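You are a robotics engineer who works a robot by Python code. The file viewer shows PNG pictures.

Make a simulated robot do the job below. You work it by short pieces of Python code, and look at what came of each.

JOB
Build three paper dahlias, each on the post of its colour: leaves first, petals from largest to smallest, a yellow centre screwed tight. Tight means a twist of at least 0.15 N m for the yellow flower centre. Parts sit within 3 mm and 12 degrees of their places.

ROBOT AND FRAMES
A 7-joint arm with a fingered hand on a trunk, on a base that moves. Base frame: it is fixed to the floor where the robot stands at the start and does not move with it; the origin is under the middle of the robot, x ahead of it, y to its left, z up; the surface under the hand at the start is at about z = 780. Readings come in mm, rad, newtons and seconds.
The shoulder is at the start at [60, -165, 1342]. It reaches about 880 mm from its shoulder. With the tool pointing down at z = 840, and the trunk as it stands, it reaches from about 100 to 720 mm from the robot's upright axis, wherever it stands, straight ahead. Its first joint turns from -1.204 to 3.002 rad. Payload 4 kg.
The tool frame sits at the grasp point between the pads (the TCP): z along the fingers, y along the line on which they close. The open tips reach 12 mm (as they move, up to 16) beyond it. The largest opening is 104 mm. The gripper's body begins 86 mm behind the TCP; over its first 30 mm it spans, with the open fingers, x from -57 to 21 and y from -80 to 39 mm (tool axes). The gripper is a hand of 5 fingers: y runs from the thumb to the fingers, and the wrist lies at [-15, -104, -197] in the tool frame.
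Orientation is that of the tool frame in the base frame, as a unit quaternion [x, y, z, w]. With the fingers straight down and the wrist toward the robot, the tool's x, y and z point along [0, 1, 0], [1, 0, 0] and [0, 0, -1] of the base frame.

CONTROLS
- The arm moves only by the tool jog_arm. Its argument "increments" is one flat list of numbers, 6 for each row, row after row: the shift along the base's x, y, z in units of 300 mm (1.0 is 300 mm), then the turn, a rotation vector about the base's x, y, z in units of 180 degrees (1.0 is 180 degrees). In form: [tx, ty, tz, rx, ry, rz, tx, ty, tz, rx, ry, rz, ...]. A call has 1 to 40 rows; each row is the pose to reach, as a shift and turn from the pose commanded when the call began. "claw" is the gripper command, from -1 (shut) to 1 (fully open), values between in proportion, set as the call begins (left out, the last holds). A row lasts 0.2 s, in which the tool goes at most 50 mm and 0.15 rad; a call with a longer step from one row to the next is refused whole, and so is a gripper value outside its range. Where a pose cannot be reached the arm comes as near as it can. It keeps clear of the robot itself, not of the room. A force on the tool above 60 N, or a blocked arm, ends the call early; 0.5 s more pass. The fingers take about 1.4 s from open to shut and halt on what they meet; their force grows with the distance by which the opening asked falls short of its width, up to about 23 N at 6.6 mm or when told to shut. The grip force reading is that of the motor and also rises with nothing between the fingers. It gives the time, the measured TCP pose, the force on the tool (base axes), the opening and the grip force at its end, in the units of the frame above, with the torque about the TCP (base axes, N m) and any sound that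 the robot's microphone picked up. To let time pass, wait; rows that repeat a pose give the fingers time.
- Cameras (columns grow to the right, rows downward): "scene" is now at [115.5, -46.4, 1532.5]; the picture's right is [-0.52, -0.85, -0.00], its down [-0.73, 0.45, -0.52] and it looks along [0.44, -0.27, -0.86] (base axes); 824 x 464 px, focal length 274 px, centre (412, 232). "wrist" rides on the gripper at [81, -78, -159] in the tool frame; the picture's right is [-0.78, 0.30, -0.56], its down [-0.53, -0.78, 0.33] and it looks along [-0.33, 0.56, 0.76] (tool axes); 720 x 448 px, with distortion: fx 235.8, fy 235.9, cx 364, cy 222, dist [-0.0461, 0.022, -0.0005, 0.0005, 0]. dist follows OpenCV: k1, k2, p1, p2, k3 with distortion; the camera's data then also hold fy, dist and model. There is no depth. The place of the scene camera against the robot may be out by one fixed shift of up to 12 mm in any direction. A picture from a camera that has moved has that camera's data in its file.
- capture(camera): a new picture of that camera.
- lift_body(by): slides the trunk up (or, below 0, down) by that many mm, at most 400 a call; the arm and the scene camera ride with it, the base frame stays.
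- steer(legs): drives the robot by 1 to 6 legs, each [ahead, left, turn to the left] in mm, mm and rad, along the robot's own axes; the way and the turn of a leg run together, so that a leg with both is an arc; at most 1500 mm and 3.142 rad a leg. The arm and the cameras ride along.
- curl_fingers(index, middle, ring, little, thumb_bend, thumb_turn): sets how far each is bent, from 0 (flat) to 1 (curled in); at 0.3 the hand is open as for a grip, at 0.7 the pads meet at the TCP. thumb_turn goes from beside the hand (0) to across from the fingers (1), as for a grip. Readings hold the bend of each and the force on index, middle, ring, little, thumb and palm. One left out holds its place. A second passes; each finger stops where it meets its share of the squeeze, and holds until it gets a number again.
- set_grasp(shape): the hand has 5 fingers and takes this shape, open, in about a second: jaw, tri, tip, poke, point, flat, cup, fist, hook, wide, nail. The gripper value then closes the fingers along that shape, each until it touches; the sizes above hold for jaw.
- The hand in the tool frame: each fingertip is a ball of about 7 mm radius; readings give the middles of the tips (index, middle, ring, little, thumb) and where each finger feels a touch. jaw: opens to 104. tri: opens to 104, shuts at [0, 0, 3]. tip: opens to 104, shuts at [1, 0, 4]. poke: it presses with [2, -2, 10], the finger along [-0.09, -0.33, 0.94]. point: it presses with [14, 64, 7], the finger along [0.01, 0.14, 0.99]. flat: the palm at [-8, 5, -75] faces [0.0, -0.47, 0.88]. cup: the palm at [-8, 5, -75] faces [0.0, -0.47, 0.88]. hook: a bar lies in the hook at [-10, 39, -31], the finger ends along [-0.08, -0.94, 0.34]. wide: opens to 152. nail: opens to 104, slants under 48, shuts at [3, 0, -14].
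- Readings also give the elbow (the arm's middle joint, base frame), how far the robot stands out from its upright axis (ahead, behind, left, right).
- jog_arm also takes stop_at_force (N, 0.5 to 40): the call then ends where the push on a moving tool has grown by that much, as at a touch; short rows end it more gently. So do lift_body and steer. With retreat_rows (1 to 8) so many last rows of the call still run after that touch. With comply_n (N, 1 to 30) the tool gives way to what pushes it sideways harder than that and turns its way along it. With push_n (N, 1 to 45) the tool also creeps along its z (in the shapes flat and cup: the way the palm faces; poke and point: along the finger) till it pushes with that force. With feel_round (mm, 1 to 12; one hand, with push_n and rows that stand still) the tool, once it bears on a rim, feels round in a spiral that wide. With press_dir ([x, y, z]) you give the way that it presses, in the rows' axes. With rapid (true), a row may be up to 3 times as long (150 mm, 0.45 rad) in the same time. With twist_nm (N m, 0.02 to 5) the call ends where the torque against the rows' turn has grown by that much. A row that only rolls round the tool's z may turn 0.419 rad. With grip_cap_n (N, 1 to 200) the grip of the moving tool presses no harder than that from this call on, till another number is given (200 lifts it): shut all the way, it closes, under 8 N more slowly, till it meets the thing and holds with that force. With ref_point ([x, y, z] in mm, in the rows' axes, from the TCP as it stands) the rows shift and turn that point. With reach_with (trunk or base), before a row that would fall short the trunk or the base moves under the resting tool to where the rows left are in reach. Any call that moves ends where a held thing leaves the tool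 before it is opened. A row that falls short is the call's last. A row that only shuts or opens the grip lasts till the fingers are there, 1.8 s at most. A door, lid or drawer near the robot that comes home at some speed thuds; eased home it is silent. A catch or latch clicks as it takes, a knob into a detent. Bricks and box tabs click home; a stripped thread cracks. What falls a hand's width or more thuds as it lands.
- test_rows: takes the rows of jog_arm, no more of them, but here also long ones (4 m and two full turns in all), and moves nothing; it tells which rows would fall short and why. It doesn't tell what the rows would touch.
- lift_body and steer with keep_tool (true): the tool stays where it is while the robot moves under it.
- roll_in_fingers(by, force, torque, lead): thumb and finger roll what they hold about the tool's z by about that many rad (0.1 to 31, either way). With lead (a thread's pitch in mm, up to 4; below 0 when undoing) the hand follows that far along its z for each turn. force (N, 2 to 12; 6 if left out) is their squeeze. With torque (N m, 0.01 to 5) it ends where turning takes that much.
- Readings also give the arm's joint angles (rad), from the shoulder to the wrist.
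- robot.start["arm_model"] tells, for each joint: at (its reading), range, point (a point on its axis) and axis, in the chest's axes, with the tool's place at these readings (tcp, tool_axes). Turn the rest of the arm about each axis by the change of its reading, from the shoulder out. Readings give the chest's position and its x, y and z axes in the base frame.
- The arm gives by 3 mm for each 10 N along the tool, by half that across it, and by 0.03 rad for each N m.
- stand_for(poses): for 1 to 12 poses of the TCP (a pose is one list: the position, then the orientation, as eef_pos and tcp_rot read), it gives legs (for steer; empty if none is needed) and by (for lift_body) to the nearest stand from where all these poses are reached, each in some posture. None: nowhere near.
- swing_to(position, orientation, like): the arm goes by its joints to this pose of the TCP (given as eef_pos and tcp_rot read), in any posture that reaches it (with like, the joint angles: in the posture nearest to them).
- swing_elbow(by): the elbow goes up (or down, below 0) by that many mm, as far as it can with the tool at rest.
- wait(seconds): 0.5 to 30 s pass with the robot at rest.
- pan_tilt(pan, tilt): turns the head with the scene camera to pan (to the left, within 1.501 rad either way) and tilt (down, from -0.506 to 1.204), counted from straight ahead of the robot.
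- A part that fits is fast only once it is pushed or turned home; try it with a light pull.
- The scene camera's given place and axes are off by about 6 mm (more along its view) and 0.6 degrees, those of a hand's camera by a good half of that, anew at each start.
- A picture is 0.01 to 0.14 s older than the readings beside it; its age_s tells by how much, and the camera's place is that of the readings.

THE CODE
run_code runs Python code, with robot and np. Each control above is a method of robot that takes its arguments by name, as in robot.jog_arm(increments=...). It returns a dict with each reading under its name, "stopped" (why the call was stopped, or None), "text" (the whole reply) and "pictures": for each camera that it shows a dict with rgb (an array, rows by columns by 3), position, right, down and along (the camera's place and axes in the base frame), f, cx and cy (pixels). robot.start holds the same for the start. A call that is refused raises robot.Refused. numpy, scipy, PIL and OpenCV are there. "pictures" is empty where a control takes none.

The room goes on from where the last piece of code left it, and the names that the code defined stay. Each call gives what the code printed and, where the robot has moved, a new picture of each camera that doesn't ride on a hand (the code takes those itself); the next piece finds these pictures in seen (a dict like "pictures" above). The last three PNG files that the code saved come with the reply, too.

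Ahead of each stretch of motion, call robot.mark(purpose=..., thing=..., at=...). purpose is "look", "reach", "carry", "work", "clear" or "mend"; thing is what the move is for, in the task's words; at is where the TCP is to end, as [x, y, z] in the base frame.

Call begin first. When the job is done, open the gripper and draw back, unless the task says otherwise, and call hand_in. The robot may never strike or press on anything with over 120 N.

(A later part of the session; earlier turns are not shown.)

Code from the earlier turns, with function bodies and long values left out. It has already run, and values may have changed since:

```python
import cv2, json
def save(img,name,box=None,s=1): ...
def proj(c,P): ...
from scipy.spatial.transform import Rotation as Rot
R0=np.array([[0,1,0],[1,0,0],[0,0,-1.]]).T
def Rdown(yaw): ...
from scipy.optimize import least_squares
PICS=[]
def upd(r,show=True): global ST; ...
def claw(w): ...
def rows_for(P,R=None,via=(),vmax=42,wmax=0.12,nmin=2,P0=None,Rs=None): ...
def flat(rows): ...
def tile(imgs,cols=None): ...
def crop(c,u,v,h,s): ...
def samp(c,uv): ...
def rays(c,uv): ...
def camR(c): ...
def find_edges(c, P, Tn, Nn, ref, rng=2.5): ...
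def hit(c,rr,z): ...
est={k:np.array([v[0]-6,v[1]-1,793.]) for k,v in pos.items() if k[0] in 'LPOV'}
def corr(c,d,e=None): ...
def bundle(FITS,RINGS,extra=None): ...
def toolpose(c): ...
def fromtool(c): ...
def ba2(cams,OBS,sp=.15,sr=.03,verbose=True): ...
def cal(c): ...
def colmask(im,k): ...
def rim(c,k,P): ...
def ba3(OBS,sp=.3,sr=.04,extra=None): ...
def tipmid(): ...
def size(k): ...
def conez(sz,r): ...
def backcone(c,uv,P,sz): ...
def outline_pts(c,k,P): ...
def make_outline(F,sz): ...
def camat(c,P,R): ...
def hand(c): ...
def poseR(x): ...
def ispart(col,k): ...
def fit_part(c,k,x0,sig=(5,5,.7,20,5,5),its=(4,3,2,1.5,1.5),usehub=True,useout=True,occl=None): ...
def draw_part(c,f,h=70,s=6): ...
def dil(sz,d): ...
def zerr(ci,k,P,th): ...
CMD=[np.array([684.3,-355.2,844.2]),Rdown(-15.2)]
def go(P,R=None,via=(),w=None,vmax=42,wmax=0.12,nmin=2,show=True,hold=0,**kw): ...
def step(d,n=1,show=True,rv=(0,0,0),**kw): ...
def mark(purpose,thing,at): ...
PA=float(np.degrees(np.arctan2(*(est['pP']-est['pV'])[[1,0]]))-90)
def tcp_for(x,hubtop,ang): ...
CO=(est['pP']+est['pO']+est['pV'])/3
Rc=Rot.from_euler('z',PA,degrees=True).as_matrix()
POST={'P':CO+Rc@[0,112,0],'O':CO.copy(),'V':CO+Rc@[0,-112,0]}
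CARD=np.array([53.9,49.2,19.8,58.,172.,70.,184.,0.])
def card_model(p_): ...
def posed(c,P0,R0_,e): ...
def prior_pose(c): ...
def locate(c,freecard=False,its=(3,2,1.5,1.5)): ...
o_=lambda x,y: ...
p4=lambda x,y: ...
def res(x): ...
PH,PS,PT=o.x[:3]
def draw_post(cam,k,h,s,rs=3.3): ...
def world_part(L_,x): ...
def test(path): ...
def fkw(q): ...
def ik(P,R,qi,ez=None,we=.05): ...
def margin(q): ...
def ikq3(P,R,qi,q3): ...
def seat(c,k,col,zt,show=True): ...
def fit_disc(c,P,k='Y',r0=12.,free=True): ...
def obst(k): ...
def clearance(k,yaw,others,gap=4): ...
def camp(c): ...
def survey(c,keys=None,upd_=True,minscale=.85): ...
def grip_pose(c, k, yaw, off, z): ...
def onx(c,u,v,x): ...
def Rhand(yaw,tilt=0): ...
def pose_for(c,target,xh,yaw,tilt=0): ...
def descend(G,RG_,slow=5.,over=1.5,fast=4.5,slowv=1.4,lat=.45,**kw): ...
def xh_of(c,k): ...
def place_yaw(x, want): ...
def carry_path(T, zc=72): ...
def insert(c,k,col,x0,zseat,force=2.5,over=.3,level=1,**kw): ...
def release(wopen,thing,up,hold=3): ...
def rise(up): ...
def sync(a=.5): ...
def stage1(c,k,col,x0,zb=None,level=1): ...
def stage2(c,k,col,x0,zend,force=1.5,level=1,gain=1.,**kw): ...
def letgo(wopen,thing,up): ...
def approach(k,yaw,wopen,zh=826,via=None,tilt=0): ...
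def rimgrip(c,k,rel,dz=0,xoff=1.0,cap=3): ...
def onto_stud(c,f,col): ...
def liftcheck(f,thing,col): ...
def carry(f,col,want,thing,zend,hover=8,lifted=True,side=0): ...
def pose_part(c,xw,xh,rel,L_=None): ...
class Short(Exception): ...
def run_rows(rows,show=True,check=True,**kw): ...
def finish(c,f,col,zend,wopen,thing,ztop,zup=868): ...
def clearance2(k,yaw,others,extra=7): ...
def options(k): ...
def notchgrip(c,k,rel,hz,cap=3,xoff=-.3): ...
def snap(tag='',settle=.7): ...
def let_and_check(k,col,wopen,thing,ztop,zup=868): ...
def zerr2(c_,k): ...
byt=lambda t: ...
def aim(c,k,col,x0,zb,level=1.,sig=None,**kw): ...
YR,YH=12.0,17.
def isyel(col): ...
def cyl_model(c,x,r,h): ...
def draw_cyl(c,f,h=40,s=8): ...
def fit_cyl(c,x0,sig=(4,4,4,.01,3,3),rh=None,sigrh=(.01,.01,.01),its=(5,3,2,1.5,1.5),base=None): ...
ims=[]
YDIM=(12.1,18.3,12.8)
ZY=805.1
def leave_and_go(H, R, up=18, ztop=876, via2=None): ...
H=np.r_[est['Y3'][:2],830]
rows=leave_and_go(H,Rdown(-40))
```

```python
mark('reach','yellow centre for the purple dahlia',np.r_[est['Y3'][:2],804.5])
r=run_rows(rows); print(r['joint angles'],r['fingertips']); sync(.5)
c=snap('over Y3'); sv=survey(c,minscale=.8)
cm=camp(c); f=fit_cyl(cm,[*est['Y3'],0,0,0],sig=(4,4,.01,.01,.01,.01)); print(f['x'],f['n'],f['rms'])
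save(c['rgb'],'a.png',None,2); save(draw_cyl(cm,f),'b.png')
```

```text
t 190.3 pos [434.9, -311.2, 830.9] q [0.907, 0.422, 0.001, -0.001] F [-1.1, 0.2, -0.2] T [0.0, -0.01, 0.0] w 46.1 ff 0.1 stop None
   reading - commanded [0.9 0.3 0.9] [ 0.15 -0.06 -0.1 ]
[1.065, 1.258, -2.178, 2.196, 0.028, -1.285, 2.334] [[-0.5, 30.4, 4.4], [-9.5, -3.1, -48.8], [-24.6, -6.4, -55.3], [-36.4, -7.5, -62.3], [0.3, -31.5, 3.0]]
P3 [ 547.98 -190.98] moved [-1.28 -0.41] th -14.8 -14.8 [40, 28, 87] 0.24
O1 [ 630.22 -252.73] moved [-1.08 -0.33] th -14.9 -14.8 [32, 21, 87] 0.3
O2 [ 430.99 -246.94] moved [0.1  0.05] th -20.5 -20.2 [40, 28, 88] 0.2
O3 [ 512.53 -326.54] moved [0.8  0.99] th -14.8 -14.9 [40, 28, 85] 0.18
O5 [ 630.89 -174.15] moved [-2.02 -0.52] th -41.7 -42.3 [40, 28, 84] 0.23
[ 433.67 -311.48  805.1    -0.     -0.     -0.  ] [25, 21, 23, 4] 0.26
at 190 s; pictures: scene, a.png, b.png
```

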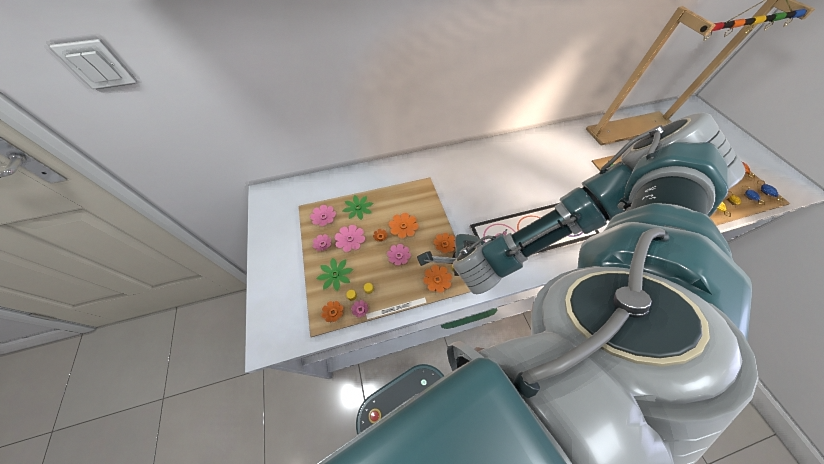

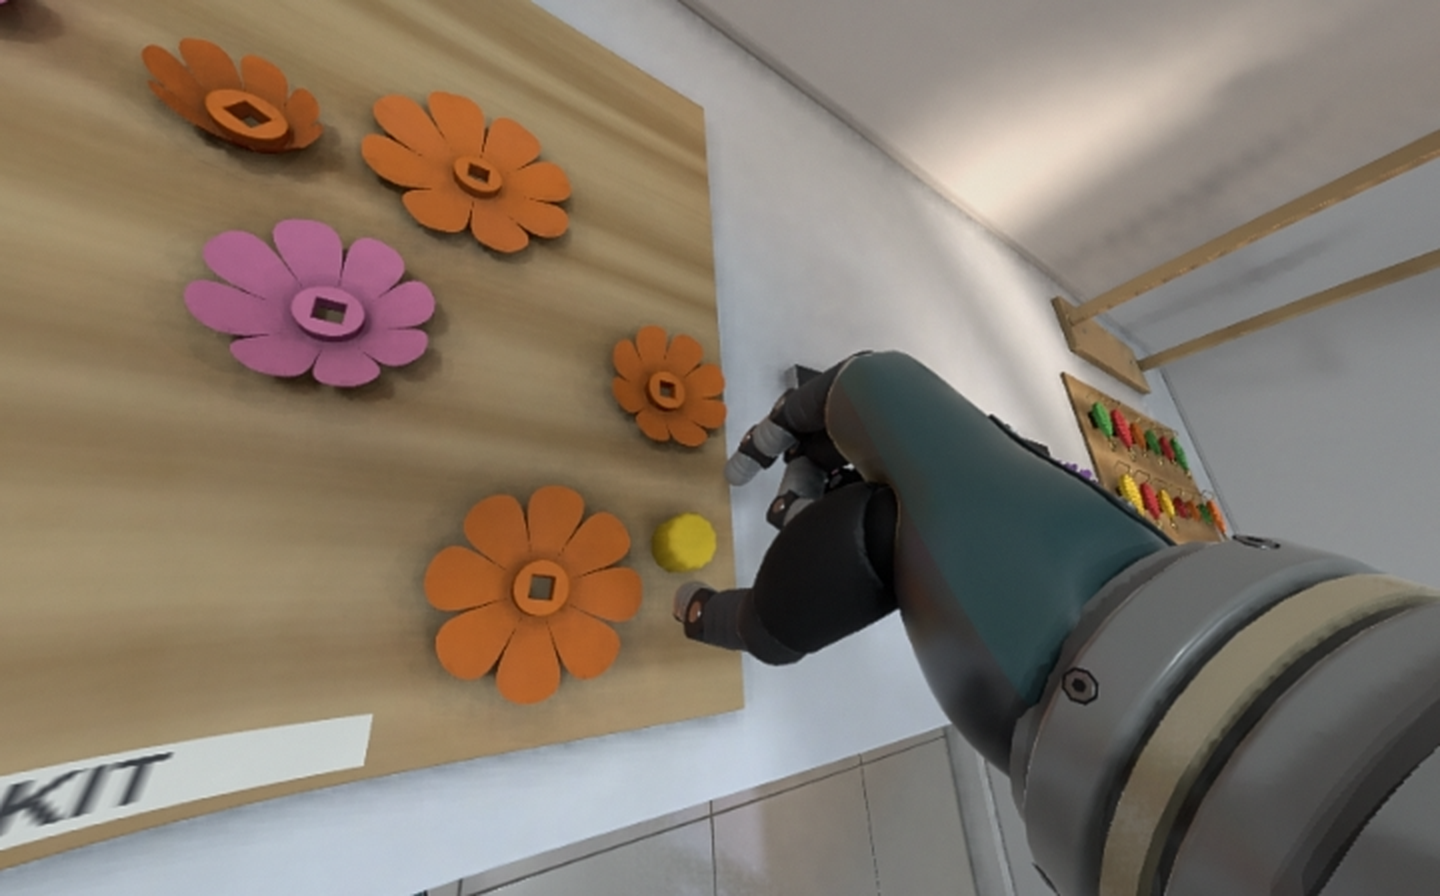

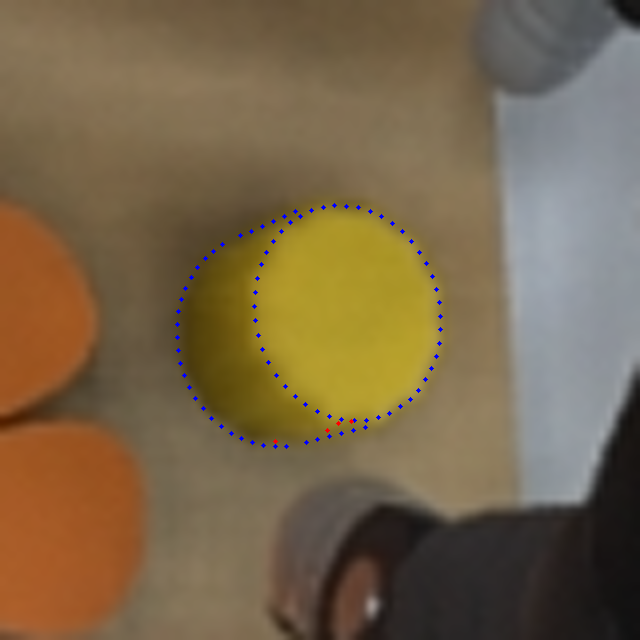

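```python
est['Y3']=f['x'][:3].copy()
G,RGp=pose_for(c,est['Y3'],[0,-.3,1.],-40,0)
r=descend(G,RGp,slow=2.5,over=0,stop_at_force=2,claw=claw(36)); print(r['finger forces'],r['fingertips'])
c=snap('Y3 low'); Pp,Rp=prior_pose(c); x0=np.r_[(Rp@R0.T).T@(est['Y3']-Pp),0,0,0]
f=fit_cyl(hand(c),x0,sig=(3,3,.7,.01,.3,.3)); print(x0,f['x'],f['n'],f['rms']); save(draw_cyl(hand(c),f,45,8),'a.png')
```

```text
t 193.1 pos [432.8, -310.3, 803.6] q [0.907, 0.422, 0.0, -0.001] F [-0.3, -0.4, 0.7] T [0.01, 0.0, 0.02] w 33.9 ff 0.1 stop None
   reading - commanded [-0.84  1.02 -0.27] [ 0.14  0.03 -0.12]
[0.0, 0.0, 0.0, 0.0, 0.0, 0.0] [[0.0, 25.2, 4.3], [-9.4, -4.1, -46.9], [-24.6, -6.4, -55.3], [-37.0, -8.1, -63.0], [0.0, -26.3, 3.7]]
[ 0.77 -0.22  1.36  0.    0.    0.  ] [ 1.85 -0.17  0.8  -0.   -0.12 -0.16] [23, 21, 21, 6] 0.23
at 193 s; pictures: scene, a.png
```

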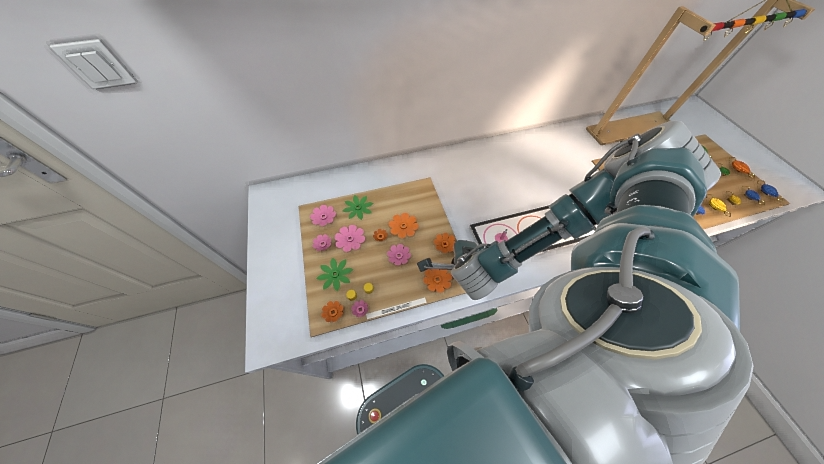

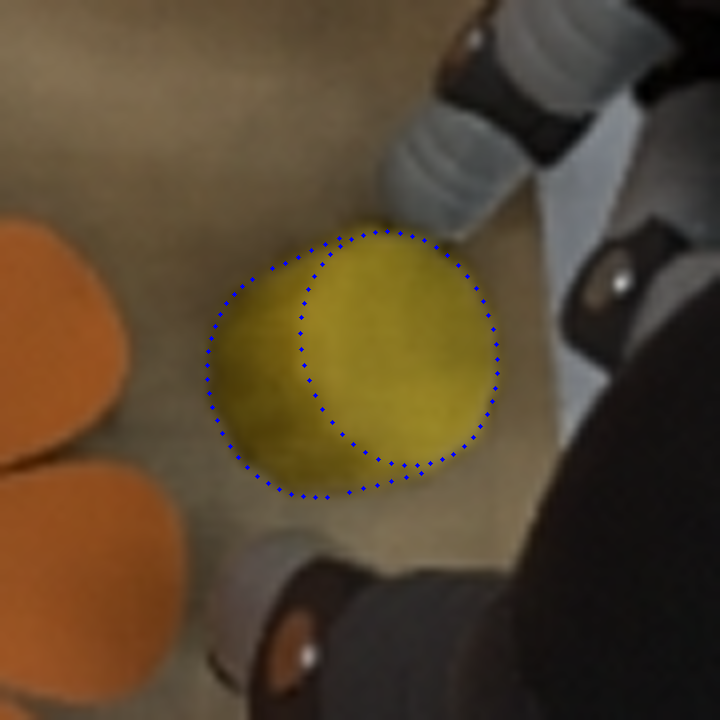

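```python
dd=(CMD[1]@R0.T)@np.array([1.8,0,0])
r=run_rows([np.r_[dd/300,0,0,0]]*4,claw=-1,grip_cap_n=6); print(r['finger forces'],r['fingertips'][0],r['fingertips'][4],r.get('touch'))
c=snap('Y3 shut'); f=fit_cyl(hand(c),f['x']-[1.8,0,0,0,0,0],sig=(3,3,1,.01,4,4)); print(f['x'],f['n'],f['rms']); save(draw_cyl(hand(c),f,45,8),'a.png')
```

```text
t 194.4 pos [435.8, -311.7, 803.2] q [0.907, 0.422, 0.0, -0.001] F [0.3, 0.4, -0.3] T [0.02, 0.05, -0.01] w 22.4 ff 5.9 stop None
   reading - commanded [ 0.78  0.78 -0.68] [ 0.14  0.03 -0.12]
[5.2, 0.0, 0.0, 0.0, 5.2, 0.0] [-0.6, 16.3, 4.5] [0.4, -19.6, 2.3] [[0.9, 12.5, 2.7], None, None, None, [-0.2, -13.0, 2.6]]
[-1.44 -0.15  1.09 -0.   -1.09 -2.66] [25, 15, 9, 1] 0.21
at 194 s; pictures: scene, a.png
```

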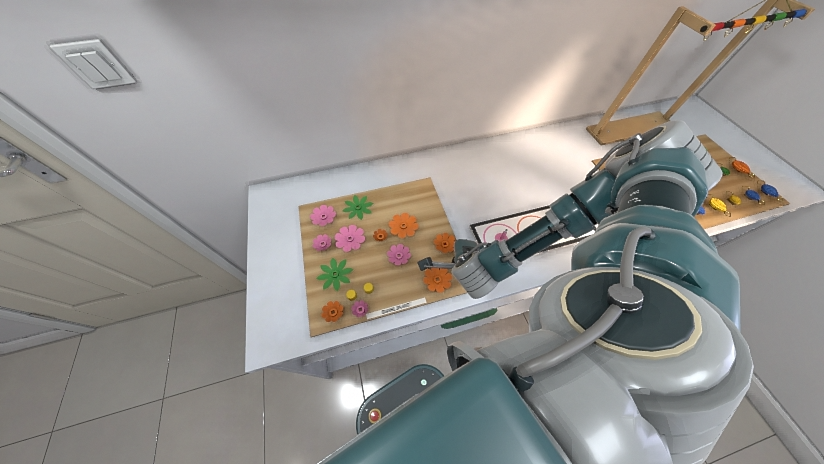

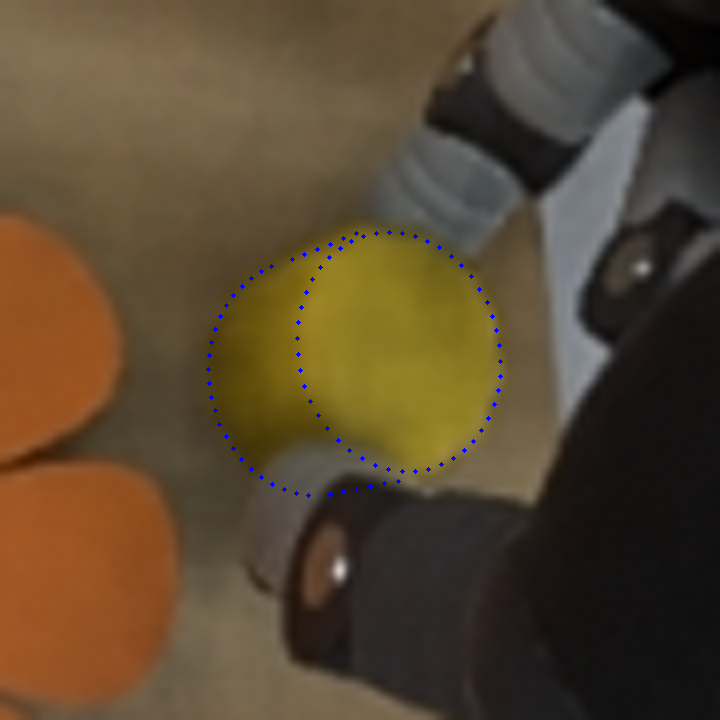

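```python
def aimY(c,col,x0,zb,level=1.,sig=(2,2,.7,.01,4,4),verbose=True):
    L_=locate(c); f=fit_cyl(hand(c),x0,sig=sig,its=(4,3,2,1.5,1.5)); x=f['x']
    Rh=L_['R']@R0.T; Rp=Rh@poseR(x); top=L_['P']+Rh@x[:3]; bot=top-YDIM[1]*Rp[:,2]
    if verbose: print('in hand',x,f['n'],f['rms'],'card',L_['n'],L_['rms'],L_['e'][:6],'\n underside-post',bot-POST[col],'top-post',top-POST[col],'tilt',np.degrees(Rp[:2,2]))
    ax=np.cross(Rp[:,2],[0,0,1.]); dR=Rot.from_rotvec(level*ax).as_matrix()
    Pn=POST[col]+[0,0,zb]-dR@(bot-L_['P'])
    return CMD[0]+Pn-L_['P'],dR@CMD[1],f,L_,bot-POST[col]
def carryY(f,col,yaw,thing,hover=6):
    sync(.4); x=f['x']; Rh=Rhand(yaw); xb=x[:3]-YDIM[1]*poseR(x)[:,2]
    T=POST[col]+[0,0,PT+hover]-Rh@xb; P0=CMD[0]; d=T-P0; L=np.linalg.norm(d[:2]); zt=T[2]+11
    via=[P0+[0,0,22],np.r_[(P0+d*min(.2,50/L))[:2],zt-16],np.r_[(P0+d*min(.45,130/L))[:2],zt],np.r_[(T-d*min(.25,55/L))[:2],zt-2]]
    rows=rows_for(T,Rh@R0,via,P0=CMD[0],Rs=CMD[1])
    s=np.clip((np.linalg.norm(rows[:,:3],axis=1)*300-16)/(np.linalg.norm(rows[-1,:3])*300-16),0,1); rows[:,3:]=np.outer(s,rows[-1,3:])
    rows=np.r_[[[0,0,1.5/300,0,0,0]],rows[np.linalg.norm(rows[:,:3],axis=1)*300>2.5]]
    t=robot.test_rows(increments=flat(np.r_[rows,rows[-1:]-[0,0,(hover+12)/300,0,0,0]]))['text'].split('\n')[0]
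    if 'every row' not in t: print(t); return None,f
    mark('carry',thing,T-[0,0,hover+2]); r=run_rows(rows); print(r['joint angles'],r['finger forces'],r.get('touch')); sync(.5)
    c=snap('Y over post'); T,RT,f2,L_,d=aimY(c,col,x,PT)
    save(tile([draw_cyl(hand(c),f2,45,8),draw_post(L_['cam'],col,45,8,rs=2.6)]),'a.png'); return c,f2
c,f=carryY(f,'V',-45,'yellow centre for the purple dahlia')
```

```text
t 198.0 pos [380.8, -698.0, 869.4] q [0.924, 0.384, 0.001, 0.002] F [-0.4, 0.5, 0.0] T [0.0, 0.02, 0.0] w 22.5 ff 6.2 stop None
   reading - commanded [-1.69 -0.3  -0.91] [-0.17 -0.19  0.13]
[1.042, 1.731, -2.049, 1.372, 0.309, -0.113, 1.834] [5.2, 0.1, 0.0, 0.1, 5.2, 0.1] [[-0.1, 13.0, 3.9], None, None, None, [0.3, -13.3, 2.8]]
in hand [-1.32  0.02  1.31 -0.    1.14 -2.85] [19, 10, 15, 6] 0.27 card [96, 80, 24, 79] 0.116 [-0.76 -1.05  0.71  0.17 -0.13 -0.16] 
 underside-post [-1.2  -0.77 58.93] top-post [-2.18 -0.39 77.2 ] tilt [-3.09  1.18]
at 198 s; pictures: scene, a.png
```

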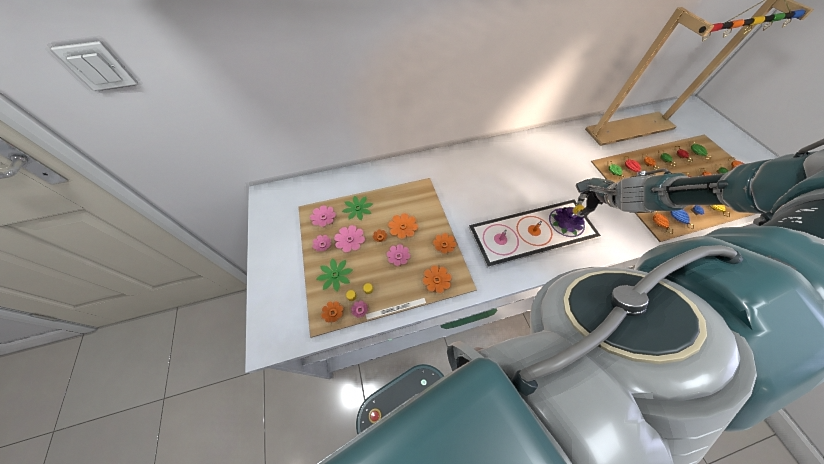

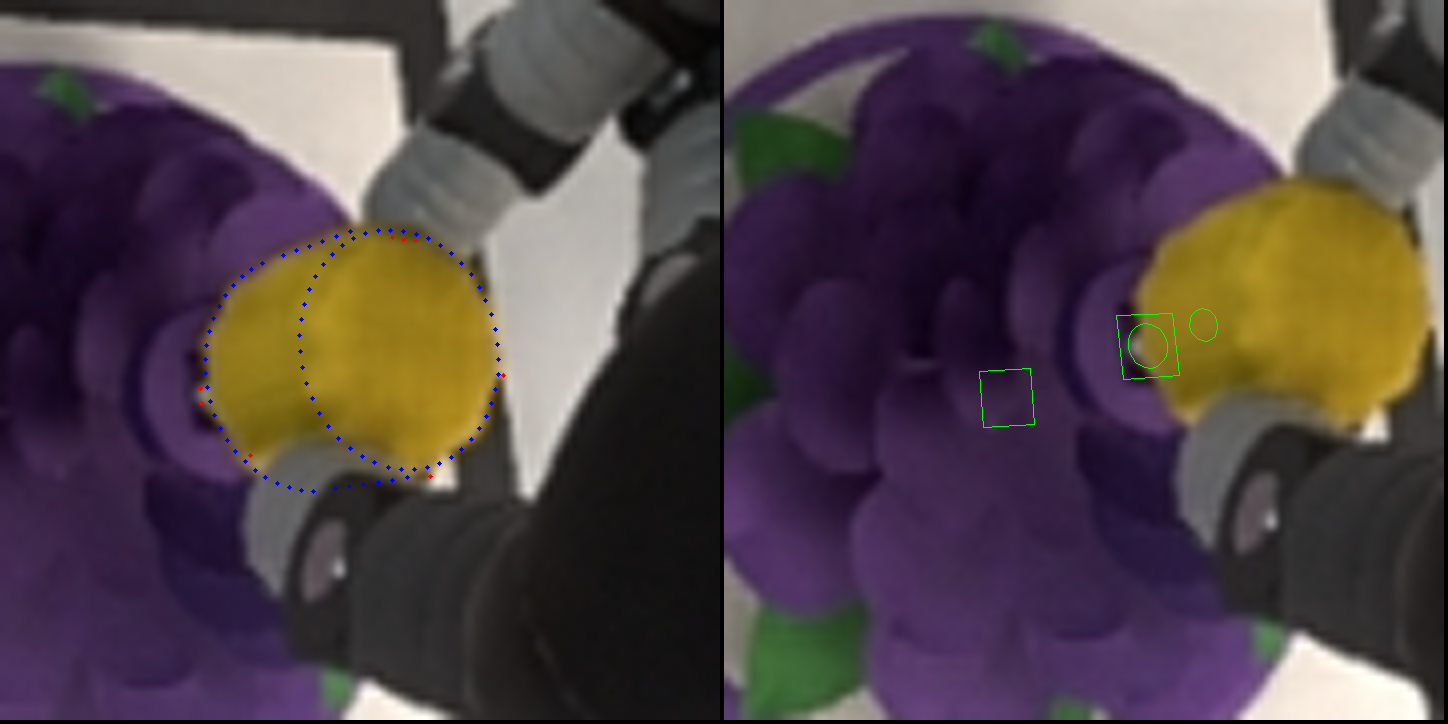

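```python
cl=[p for p in PICS if p.get('tag')=='Y3 low'][-1]
print('bias check',fit_cyl(hand(cl),[1.85,-.17,.8,0,0,0],sig=(3,3,.7,.01,4,4))['x'])
def lowerY(c,col,x0,zend=44,level=.7,force=1.5):
    T,RT,f,L_,d=aimY(c,col,x0,zend,level=level,verbose=False)
    dd=T-CMD[0]; rv=Rot.from_matrix(RT@CMD[1].T).as_rotvec()/np.pi; h=d[2]
    zs=[h-(h-PT-1)*s for s in(.2,.6,1)]; z=zs[-1]
    while z>zend+1e-6: z=max(z-1.3,zend); zs.append(z)
    s=np.r_[.6,1,np.ones(len(zs)-2)]
    z0=CMD[0][2]; r=run_rows(np.c_[s*dd[0]/300,s*dd[1]/300,(np.array(zs)-zend+dd[2])/300,np.outer(s,rv)],stop_at_force=force)
    print('underside now about',round(h+CMD[0][2]-z0,1),r['joint angles'],r['finger forces'],r.get('touch')); return r
r=lowerY(c,'V',f['x'])
c=snap('Y touched'); T,RT,f2,L_,d=aimY(c,'V',f['x'],PT,sig=(2,2,1.5,.01,4,4))
save(tile([draw_cyl(hand(c),f2,45,8),draw_post(L_['cam'],'V',45,8,rs=2.6)]),'a.png')
```

```text
bias check [ 1.65  0.01  0.75 -0.   -1.56 -1.45]
t 200.9 pos [383.6, -698.7, 855.1] q [0.924, 0.382, -0.012, -0.011] F [-0.4, -0.7, 0.0] T [0.0, -0.01, -0.04] w 22.6 ff 6.0 stop stopped in row 11: the force on the tool changed by as much as was asked; the commanded pose now lies on the row's line, as far along as the tool got
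   reading - commanded [ 0.11 -1.28 -0.  ] [-0.03 -0.34 -0.15]
underside now about 44.3 [0.888, 1.676, -1.943, 1.323, 0.393, -0.099, 1.796] [5.1, 0.0, 0.1, 0.0, 5.4, 0.1] [[0.1, 12.6, 3.4], None, None, None, [-0.1, -12.4, 3.5]]
in hand [-2.02  1.15  3.09 -0.    0.16 -3.33] [17, 8, 18, 7] 0.27 card [95, 79, 24, 75] 0.119 [-1.29 -1.15  1.1   0.12 -0.19 -0.18] 
 underside-post [ 0.25  0.16 46.6 ] top-post [ 0.02  0.63 64.89] tilt [-0.72  1.47]
at 201 s; pictures: scene, a.png
```

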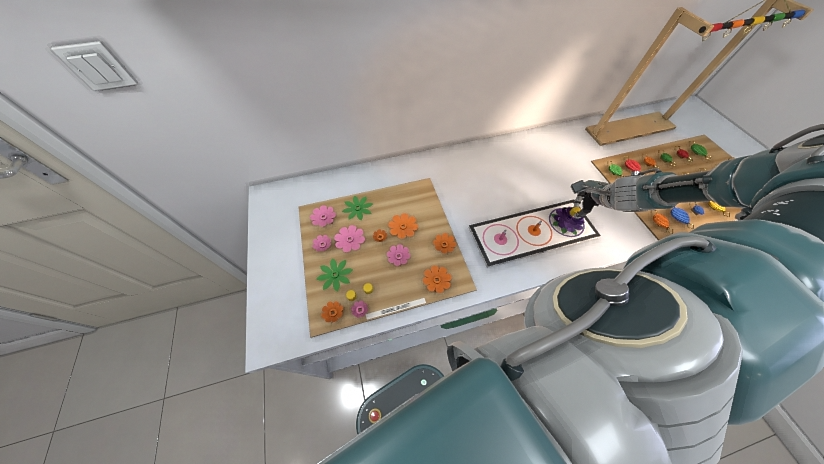

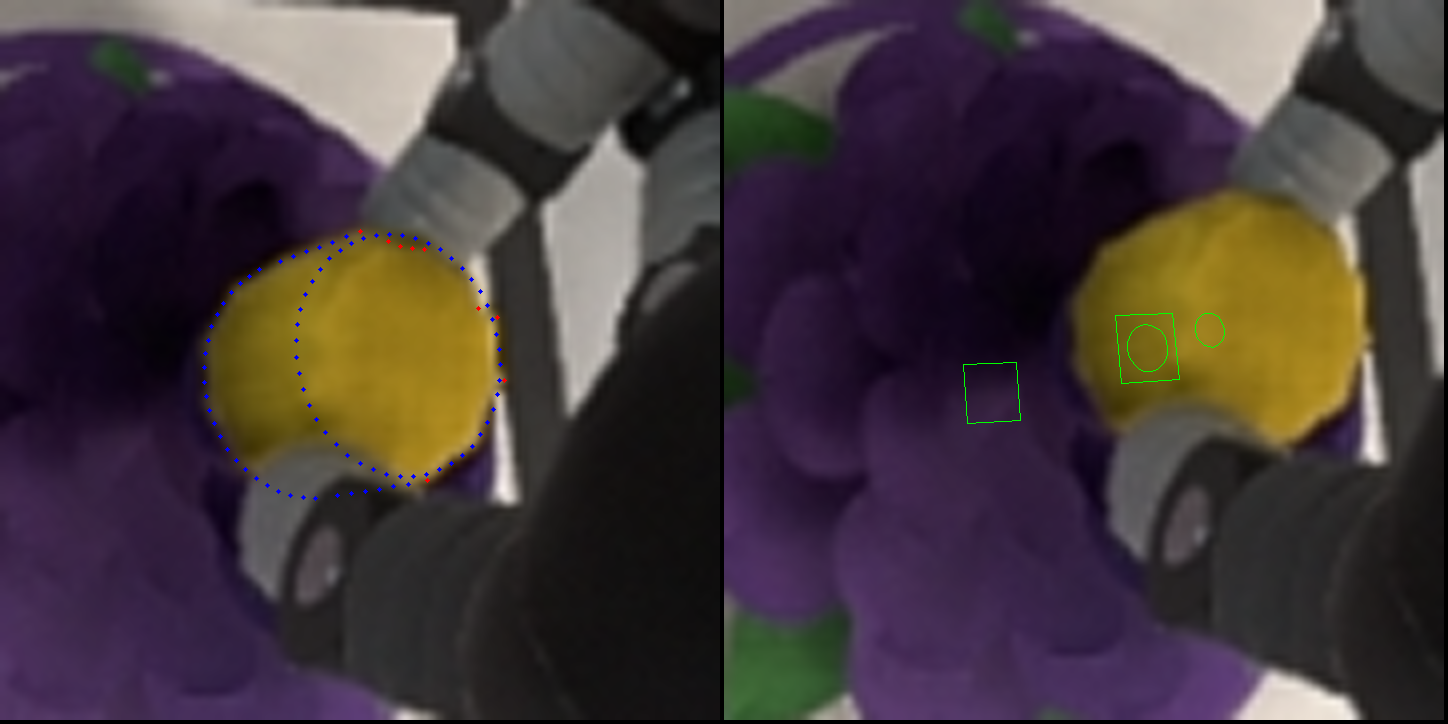

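```python
rv=Rot.from_matrix(Rdown(-45)@CMD[1].T).as_rotvec()/np.pi*.5
r=run_rows([[0,0,-z/300,*(rv*min(1,z/1.6))] for z in(.8,1.6,2.4,3.2,4.0)],stop_at_force=2.5,ref_point=[0,0,-15]); print(r['finger forces'],r.get('touch'))
c=snap('Y pressed'); T,RT,f2,L_,d=aimY(c,'V',f['x'],PT,sig=(2,2,1.5,.01,4,4))
save(tile([draw_cyl(hand(c),f2,45,8),draw_post(L_['cam'],'V',45,8,rs=2.6)]),'a.png')
```

```text
t 202.1 pos [383.2, -698.4, 854.7] q [0.924, 0.383, -0.009, -0.008] F [0.9, -0.7, 0.5] T [0.01, -0.01, -0.02] w 22.6 ff 6.3 stop stopped in row 4: the force on the tool changed by as much as was asked; the commanded pose now lies on the row's line, as far along as the tool got
   reading - commanded [-0.29 -0.98  0.01] [-0.04 -0.27 -0.02]
[5.6, 0.0, 0.0, 0.0, 4.9, 0.0] [[1.1, 13.0, 2.8], None, None, None, [0.0, -12.0, 3.2]]
in hand [-1.26 -0.47  2.2  -0.    5.03 -4.27] [20, 13, 14, 3] 0.3 card [95, 79, 24, 74] 0.112 [-1.41 -0.99  1.03  0.12 -0.1  -0.22] 
 underside-post [ 0.7  -0.37 45.3 ] top-post [-0.97 -0.73 63.52] tilt [-5.23 -1.11]
at 202 s; pictures: scene, a.png
```

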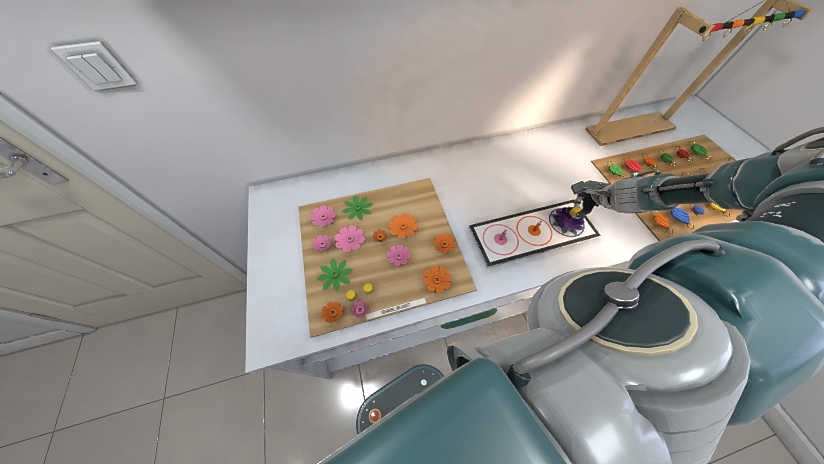

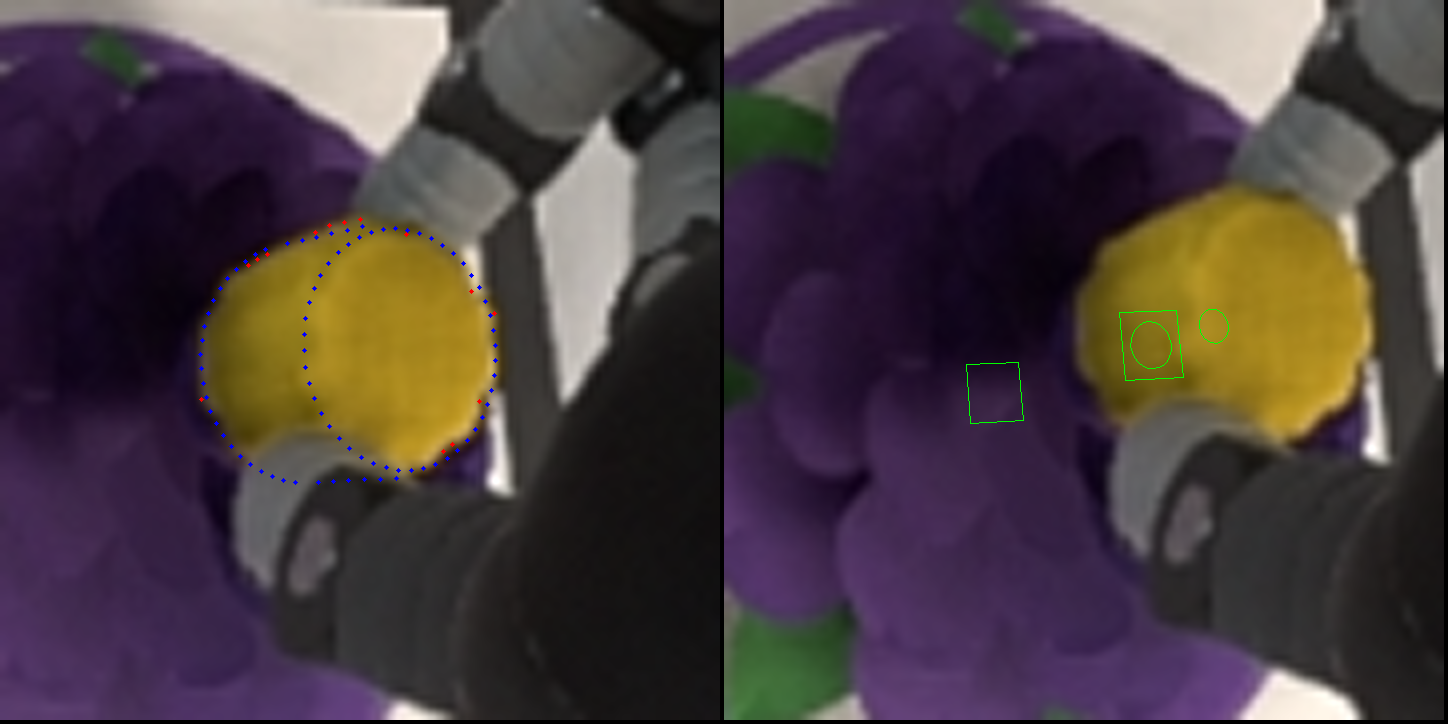

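```python
mark('work','yellow centre for the purple dahlia',CMD[0]+[.8,.6,-3])
r=run_rows([[.8/300,.6/300,0,0,0,0]])
c=snap('Y straight'); T,RT,f2,L_,d=aimY(c,'V',f2['x'],PT,sig=(2,2,1.5,.01,4,4)); a1=draw_cyl(hand(c),f2,45,8)
def seatY(c,col,z0,show=True):
    L_=locate(c); f=fit_cyl(L_['cam'],[*(POST[col]+[0,0,z0]),0,0,0],sig=(.25,.25,4,.01,1.5,1.5),its=(4,3,2,1.5,1.5))
    if show: print('centre top-post',f['x'][:3]-POST[col],'tilt',f['x'][4:],f['n'],f['rms'],'TCP-post',L_['P']-POST[col])
    return f,L_
fy,L_=seatY(c,'V',63.5)
r=upd(robot.roll_in_fingers(by=6.3,force=6,torque=0.2,lead=1.2)); print(r['text'])
c=snap('Y rolled 1'); fy,L_=seatY(c,'V',62)
save(tile([a1,draw_cyl(L_['cam'],fy,45,8)]),'a.png')
```

```text
t 202.8 pos [383.2, -698.1, 856.0] q [0.924, 0.383, -0.01, -0.008] F [-0.3, -2.0, 1.6] T [0.01, 0.04, -0.05] w 20.5 ff 6.1 stop None
   reading - commanded [-1.09 -1.28  1.31] [-0.09 -0.16 -0.02]
in hand [-1.31 -0.43  2.53 -0.    2.3  -5.33] [18, 8, 17, 6] 0.31 card [95, 79, 24, 76] 0.105 [-1.44 -0.89  0.52  0.09 -0.16 -0.25] 
 underside-post [ 0.71 -0.64 45.74] top-post [-0.59 -0.12 63.98] tilt [-4.06  1.61]
centre top-post [-0.04  0.1  64.32] tilt [-1.34 -1.18] [18, 7, 17, 8] 0.31 TCP-post [ 0.58 -0.72 61.42]
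t 275.1 pos [383.4, -697.5, 855.4] q [0.842, 0.539, -0.006, -0.007] F [-0.2, -0.4, -0.7] T [0.03, -0.03, -0.01] w 39.8 ff 0.0 stop it turns too hard, or the strokes slip, at about 0.00 N m
clock: 275.1
eef_pos: [383.4, -697.5, 855.4]
tcp_rot: [0.842, 0.539, -0.006, -0.007]
contact_force: [-0.2, -0.4, -0.7]
torque: [0.03, -0.03, -0.01]
width: 39.8
finger_force: 0.0
shape: tip
bend: [0.53, 0.93, 0.95, 0.96, 0.54, 1.0]
finger forces: [0.1, 0.1, 0.1, 0.0, 0.0, 0.0]
fingertips: [[-0.5, 27.6, 3.5], [-9.2, -3.6, -46.6], [-24.9, -7.2, -56.4], [-35.9, -7.9, -62.3], [0.4, -28.8, 3.3]]
joint angles: [1.419, 1.689, -2.436, 1.19, 0.236, 0.211, 1.613]
elbow: [152.3, -504.8, 1301.6]
trunk travel left (down, up): [-808.0, 102.0]
robot x, y, heading: [119.7, -1.2, 0.0]
stands out: [315.0, 240.0, 240.0, 764.0]
chest position: [121.5, -5.3, 1314.2]
chest axes: [[1.0, -0.0001, -0.0004], [0.0001, 1.0, 0.0049], [0.0004, -0.0049, 1.0]]
head pan, tilt: [-0.548, 1.026]
fingers rolled: 6.161
strokes: 11
stopped: it turns too hard, or the strokes slip, at about 0.00 N m
centre top-post [ 0.  0. 62.] tilt [0. 0.] [0, 0, 0, 0] nan TCP-post [ 2.25  1.97 60.19]
at 275 s; pictures: scene, a.png
```

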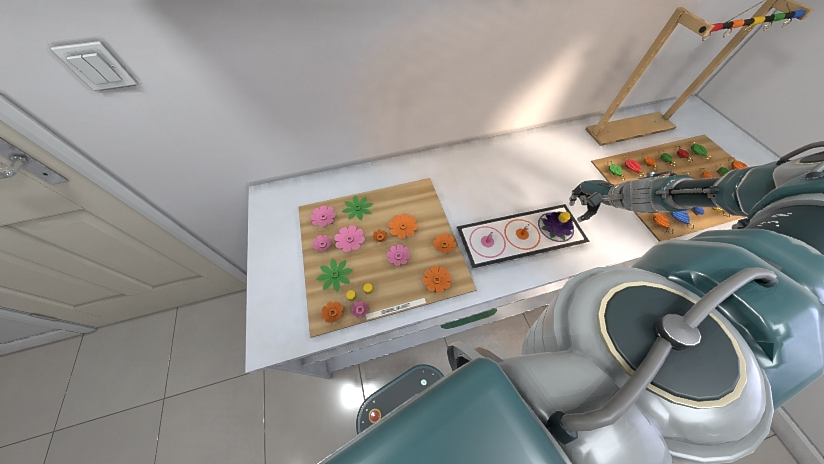

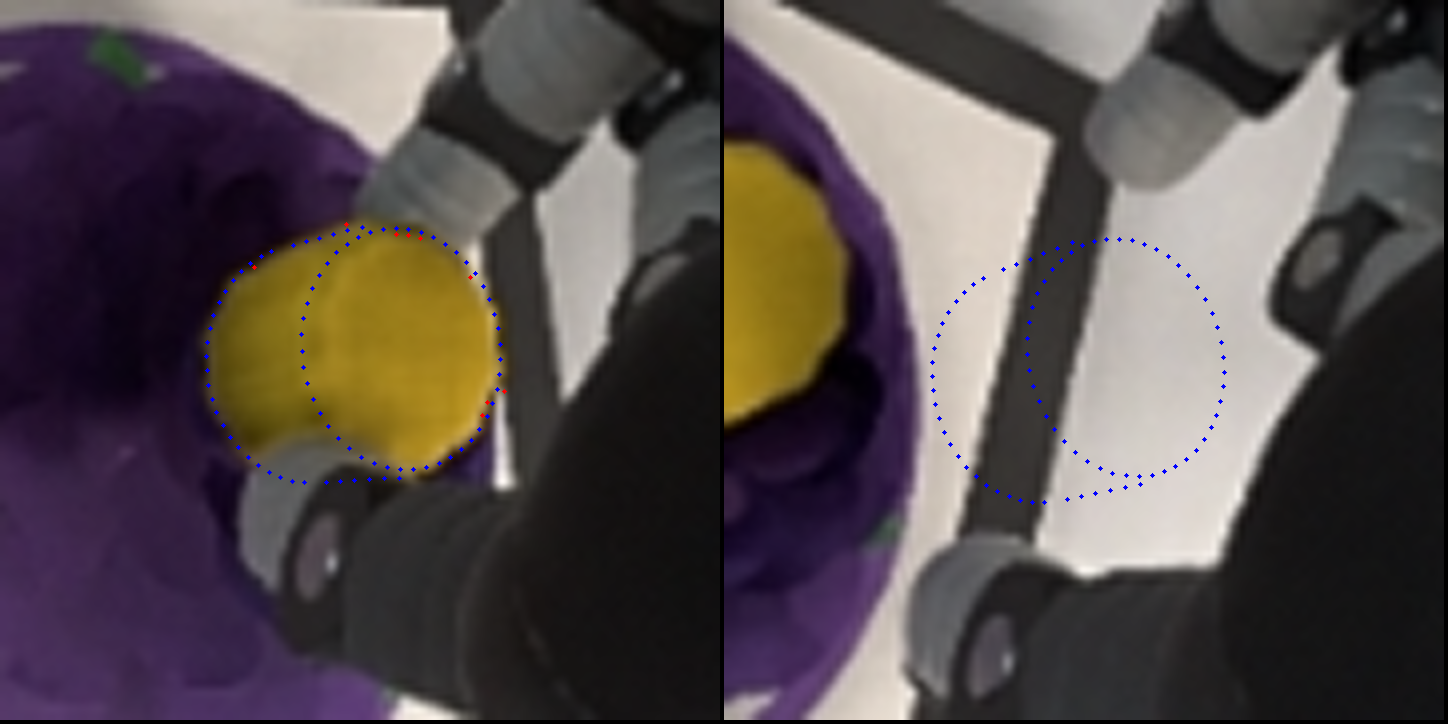

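```python
save(c['rgb'],'a.png',None,2)
print(CARD); print(POST,Rc)
s=robot.capture(camera='scene')['pictures']['scene']; save(s['rgb'],'b.png',(400,150,680,310),5)
```

```text
[ 53.88  49.1   19.83  60.17 173.15  70.   184.     0.  ]
{'P': array([ 439.58, -481.23,  794.45]), 'O': array([ 410.65, -589.43,  794.45]), 'V': array([ 381.72, -697.63,  794.45])} [[ 0.97  0.26  0.  ]
 [-0.26  0.97 -0.  ]
 [-0.    0.    1.  ]]
at 275 s; pictures: a.png, b.png
```

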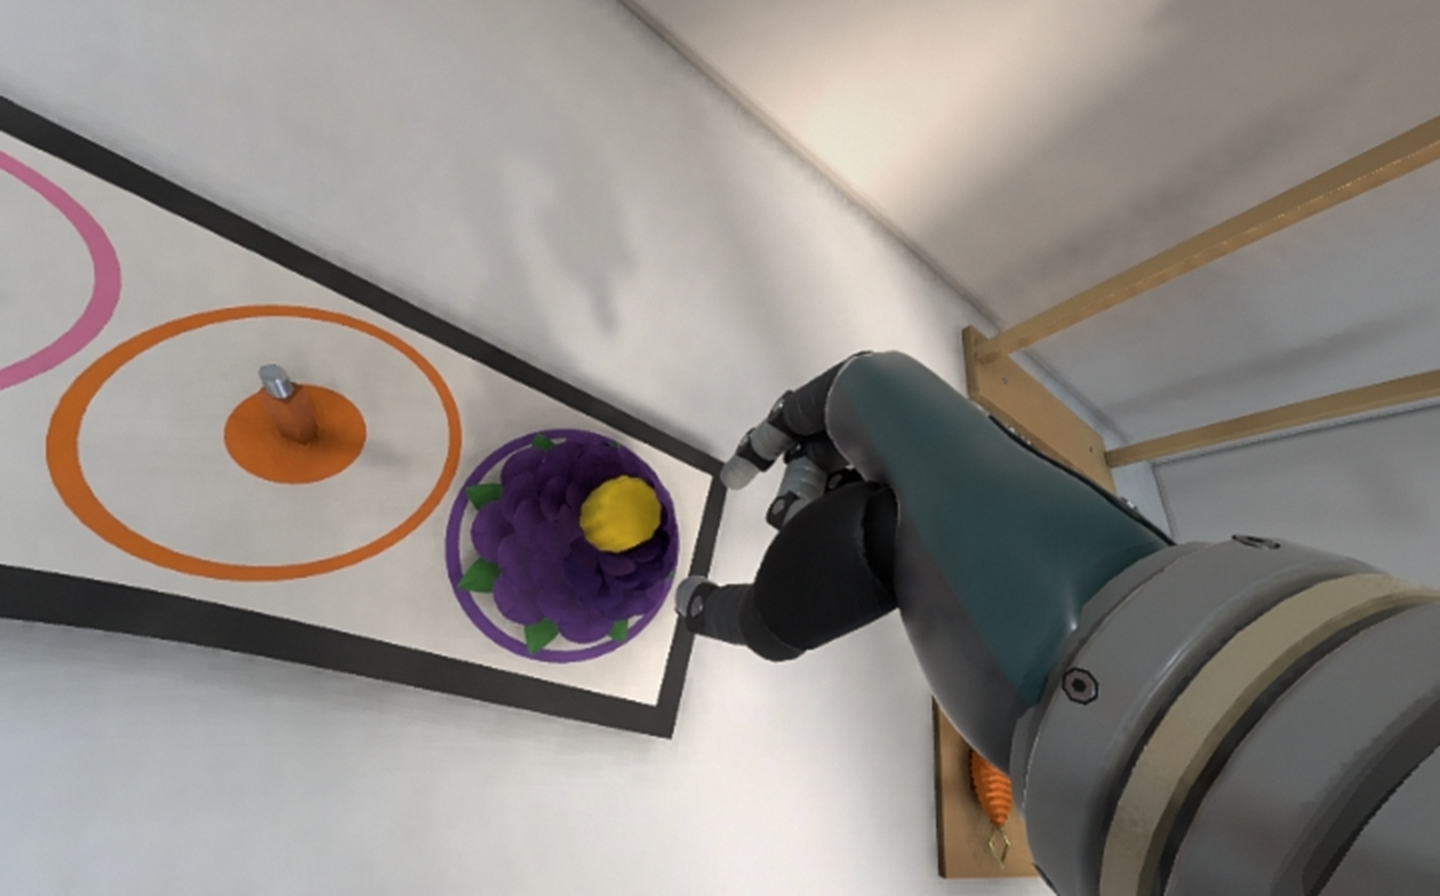

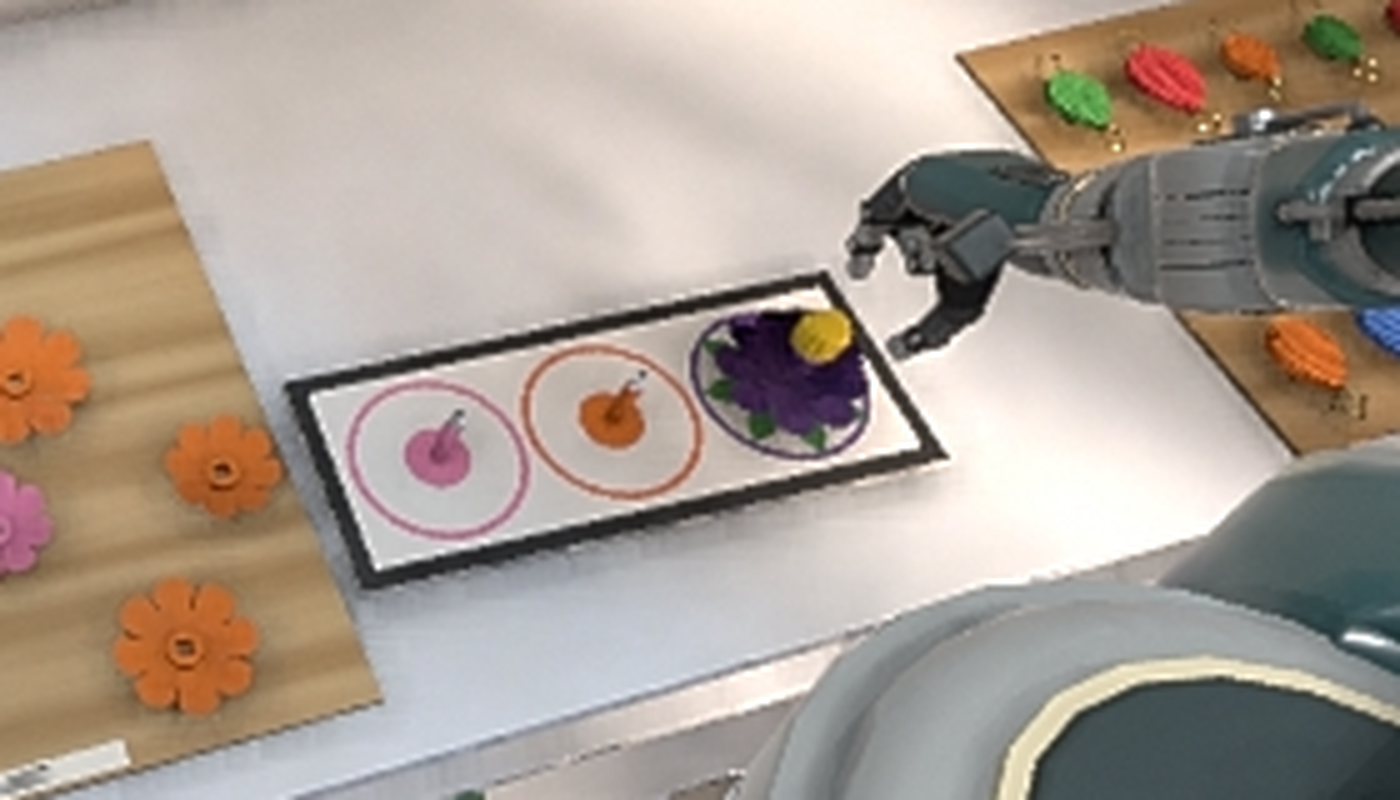

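```python
CO0=CO.copy(); PA0=PA; POST0={k:v.copy() for k,v in POST.items()}
def set_card(co,pa):
    global CO,Rc,PA
    CO=np.array([co[0],co[1],CO0[2]]); PA=float(pa); Rc=Rot.from_euler('z',PA,degrees=True).as_matrix()
    for k,b in(('P',112),('O',0),('V',-112)): POST[k]=CO+Rc@[0,b,0]
EOFF=np.array([-.9,-1.,.8,.15,-.14,-.18])
def refit_card(c,its=(6,4,3,2,1.5),show=True):
    # takes the camera pose from the arm's readings (plus the usual offset) and moves the board's model to the picture
    P0,R0_=prior_pose(c)
    for n in range(4):
        cc=posed(c,P0,R0_,EOFF); x=np.zeros(3)
        for rg in its if n==0 else its[-2:]:
            Pm,Tm,Nm,kd=card_model(CARD[:5])
            uv=proj(cc,Pm); t=proj(cc,Pm+.1*Tm)-uv; t/=np.linalg.norm(t,axis=1)[:,None]; m=np.c_[-t[:,1],t[:,0]]; m*=np.sign((m*(proj(cc,Pm+.1*Nm)-uv)).sum(1))[:,None]
            ref=samp(cc,uv-m*(rg+1.2)); e,g,s=find_edges(cc,Pm,Tm,Nm,ref[:,None,:],rg)
            wh=samp(cc,e-m*2.2); col=samp(cc,e+m*1.6)
            ok=(wh.min(1)>85)&(np.ptp(wh,axis=1)<.22*wh.max(1))&np.where(kd<3,(np.ptp(col,axis=1)>25)&(col[:,1]<col[:,0]),col.max(1)<.6*wh.max(1))
            D=(Pm-cc['position'])@camR(cc); ok&=(D[:,2]>20)&(np.hypot(D[:,0],D[:,1])/D[:,2]<2.0)
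            w_=np.clip((g-6)/12,0,1)*ok/np.maximum(1,s/1.3)
            res=lambda y:w_*((proj(cc,CO+[y[0],y[1],0]+(Pm-CO)@Rot.from_euler('z',y[2],degrees=True).as_matrix().T)-e)*m).sum(1)/.4
            o=least_squares(res,np.zeros(3),loss='cauchy',f_scale=max(.8,rg-.8)); set_card(CO[:2]+o.x[:2],PA+o.x[2])
    good=(w_>.2)&(abs(o.fun*.4)<.6)
    if show: print('board',CO[:2],round(PA,2),'moved',CO[:2]-CO0[:2],round(PA-PA0,2),'posts moved',{k:np.round((POST[k]-POST0[k])[:2],1) for k in POST},'n',good.sum(),'of',(w_>.2).sum())
    return good.sum()
cm=posed(c,*prior_pose(c),EOFF)
o_=hit(cm,rays(cm,np.array([[296/2,433/2]])),CO[2])[0]; v_=hit(cm,rays(cm,np.array([[566/2,546/2]])),CO[2])[0]; print(o_,v_,np.linalg.norm(o_-v_))
set_card(o_[:2],np.degrees(np.arctan2((o_-v_)[1],(o_-v_)[0]))-90); print(CO,PA)
refit_card(c)
fy,L_=seatY(c,'V',62); print(L_['n'],L_['rms'],L_['e'][:6])
save(tile([draw_cyl(L_['cam'],fy,45,8),draw_post(L_['cam'],'O',45,8,rs=2.6)]),'a.png')
```

```text
[ 444.09 -557.43  794.45] [ 389.37 -652.54  794.45] 109.72015560957728
[ 444.09 -557.43  794.45] -29.913491149220988
board [ 444.58 -558.42] -27.42 moved [33.93 31.02] -12.45 posts moved {'P': array([56.6, 22.2]), 'O': array([33.9, 31. ]), 'V': array([11.3, 39.8])} n 286 of 289
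centre top-post [-0.06  0.19 64.18] tilt [-0.82  0.18] [23, 11, 22, 11] 0.3 TCP-post [-10.5  -40.59  61.34]
[105, 75, 22, 85] 0.121 [-1.33 -1.27  0.74  0.26 -0.47 -0.12]
at 275 s; pictures: a.png
```

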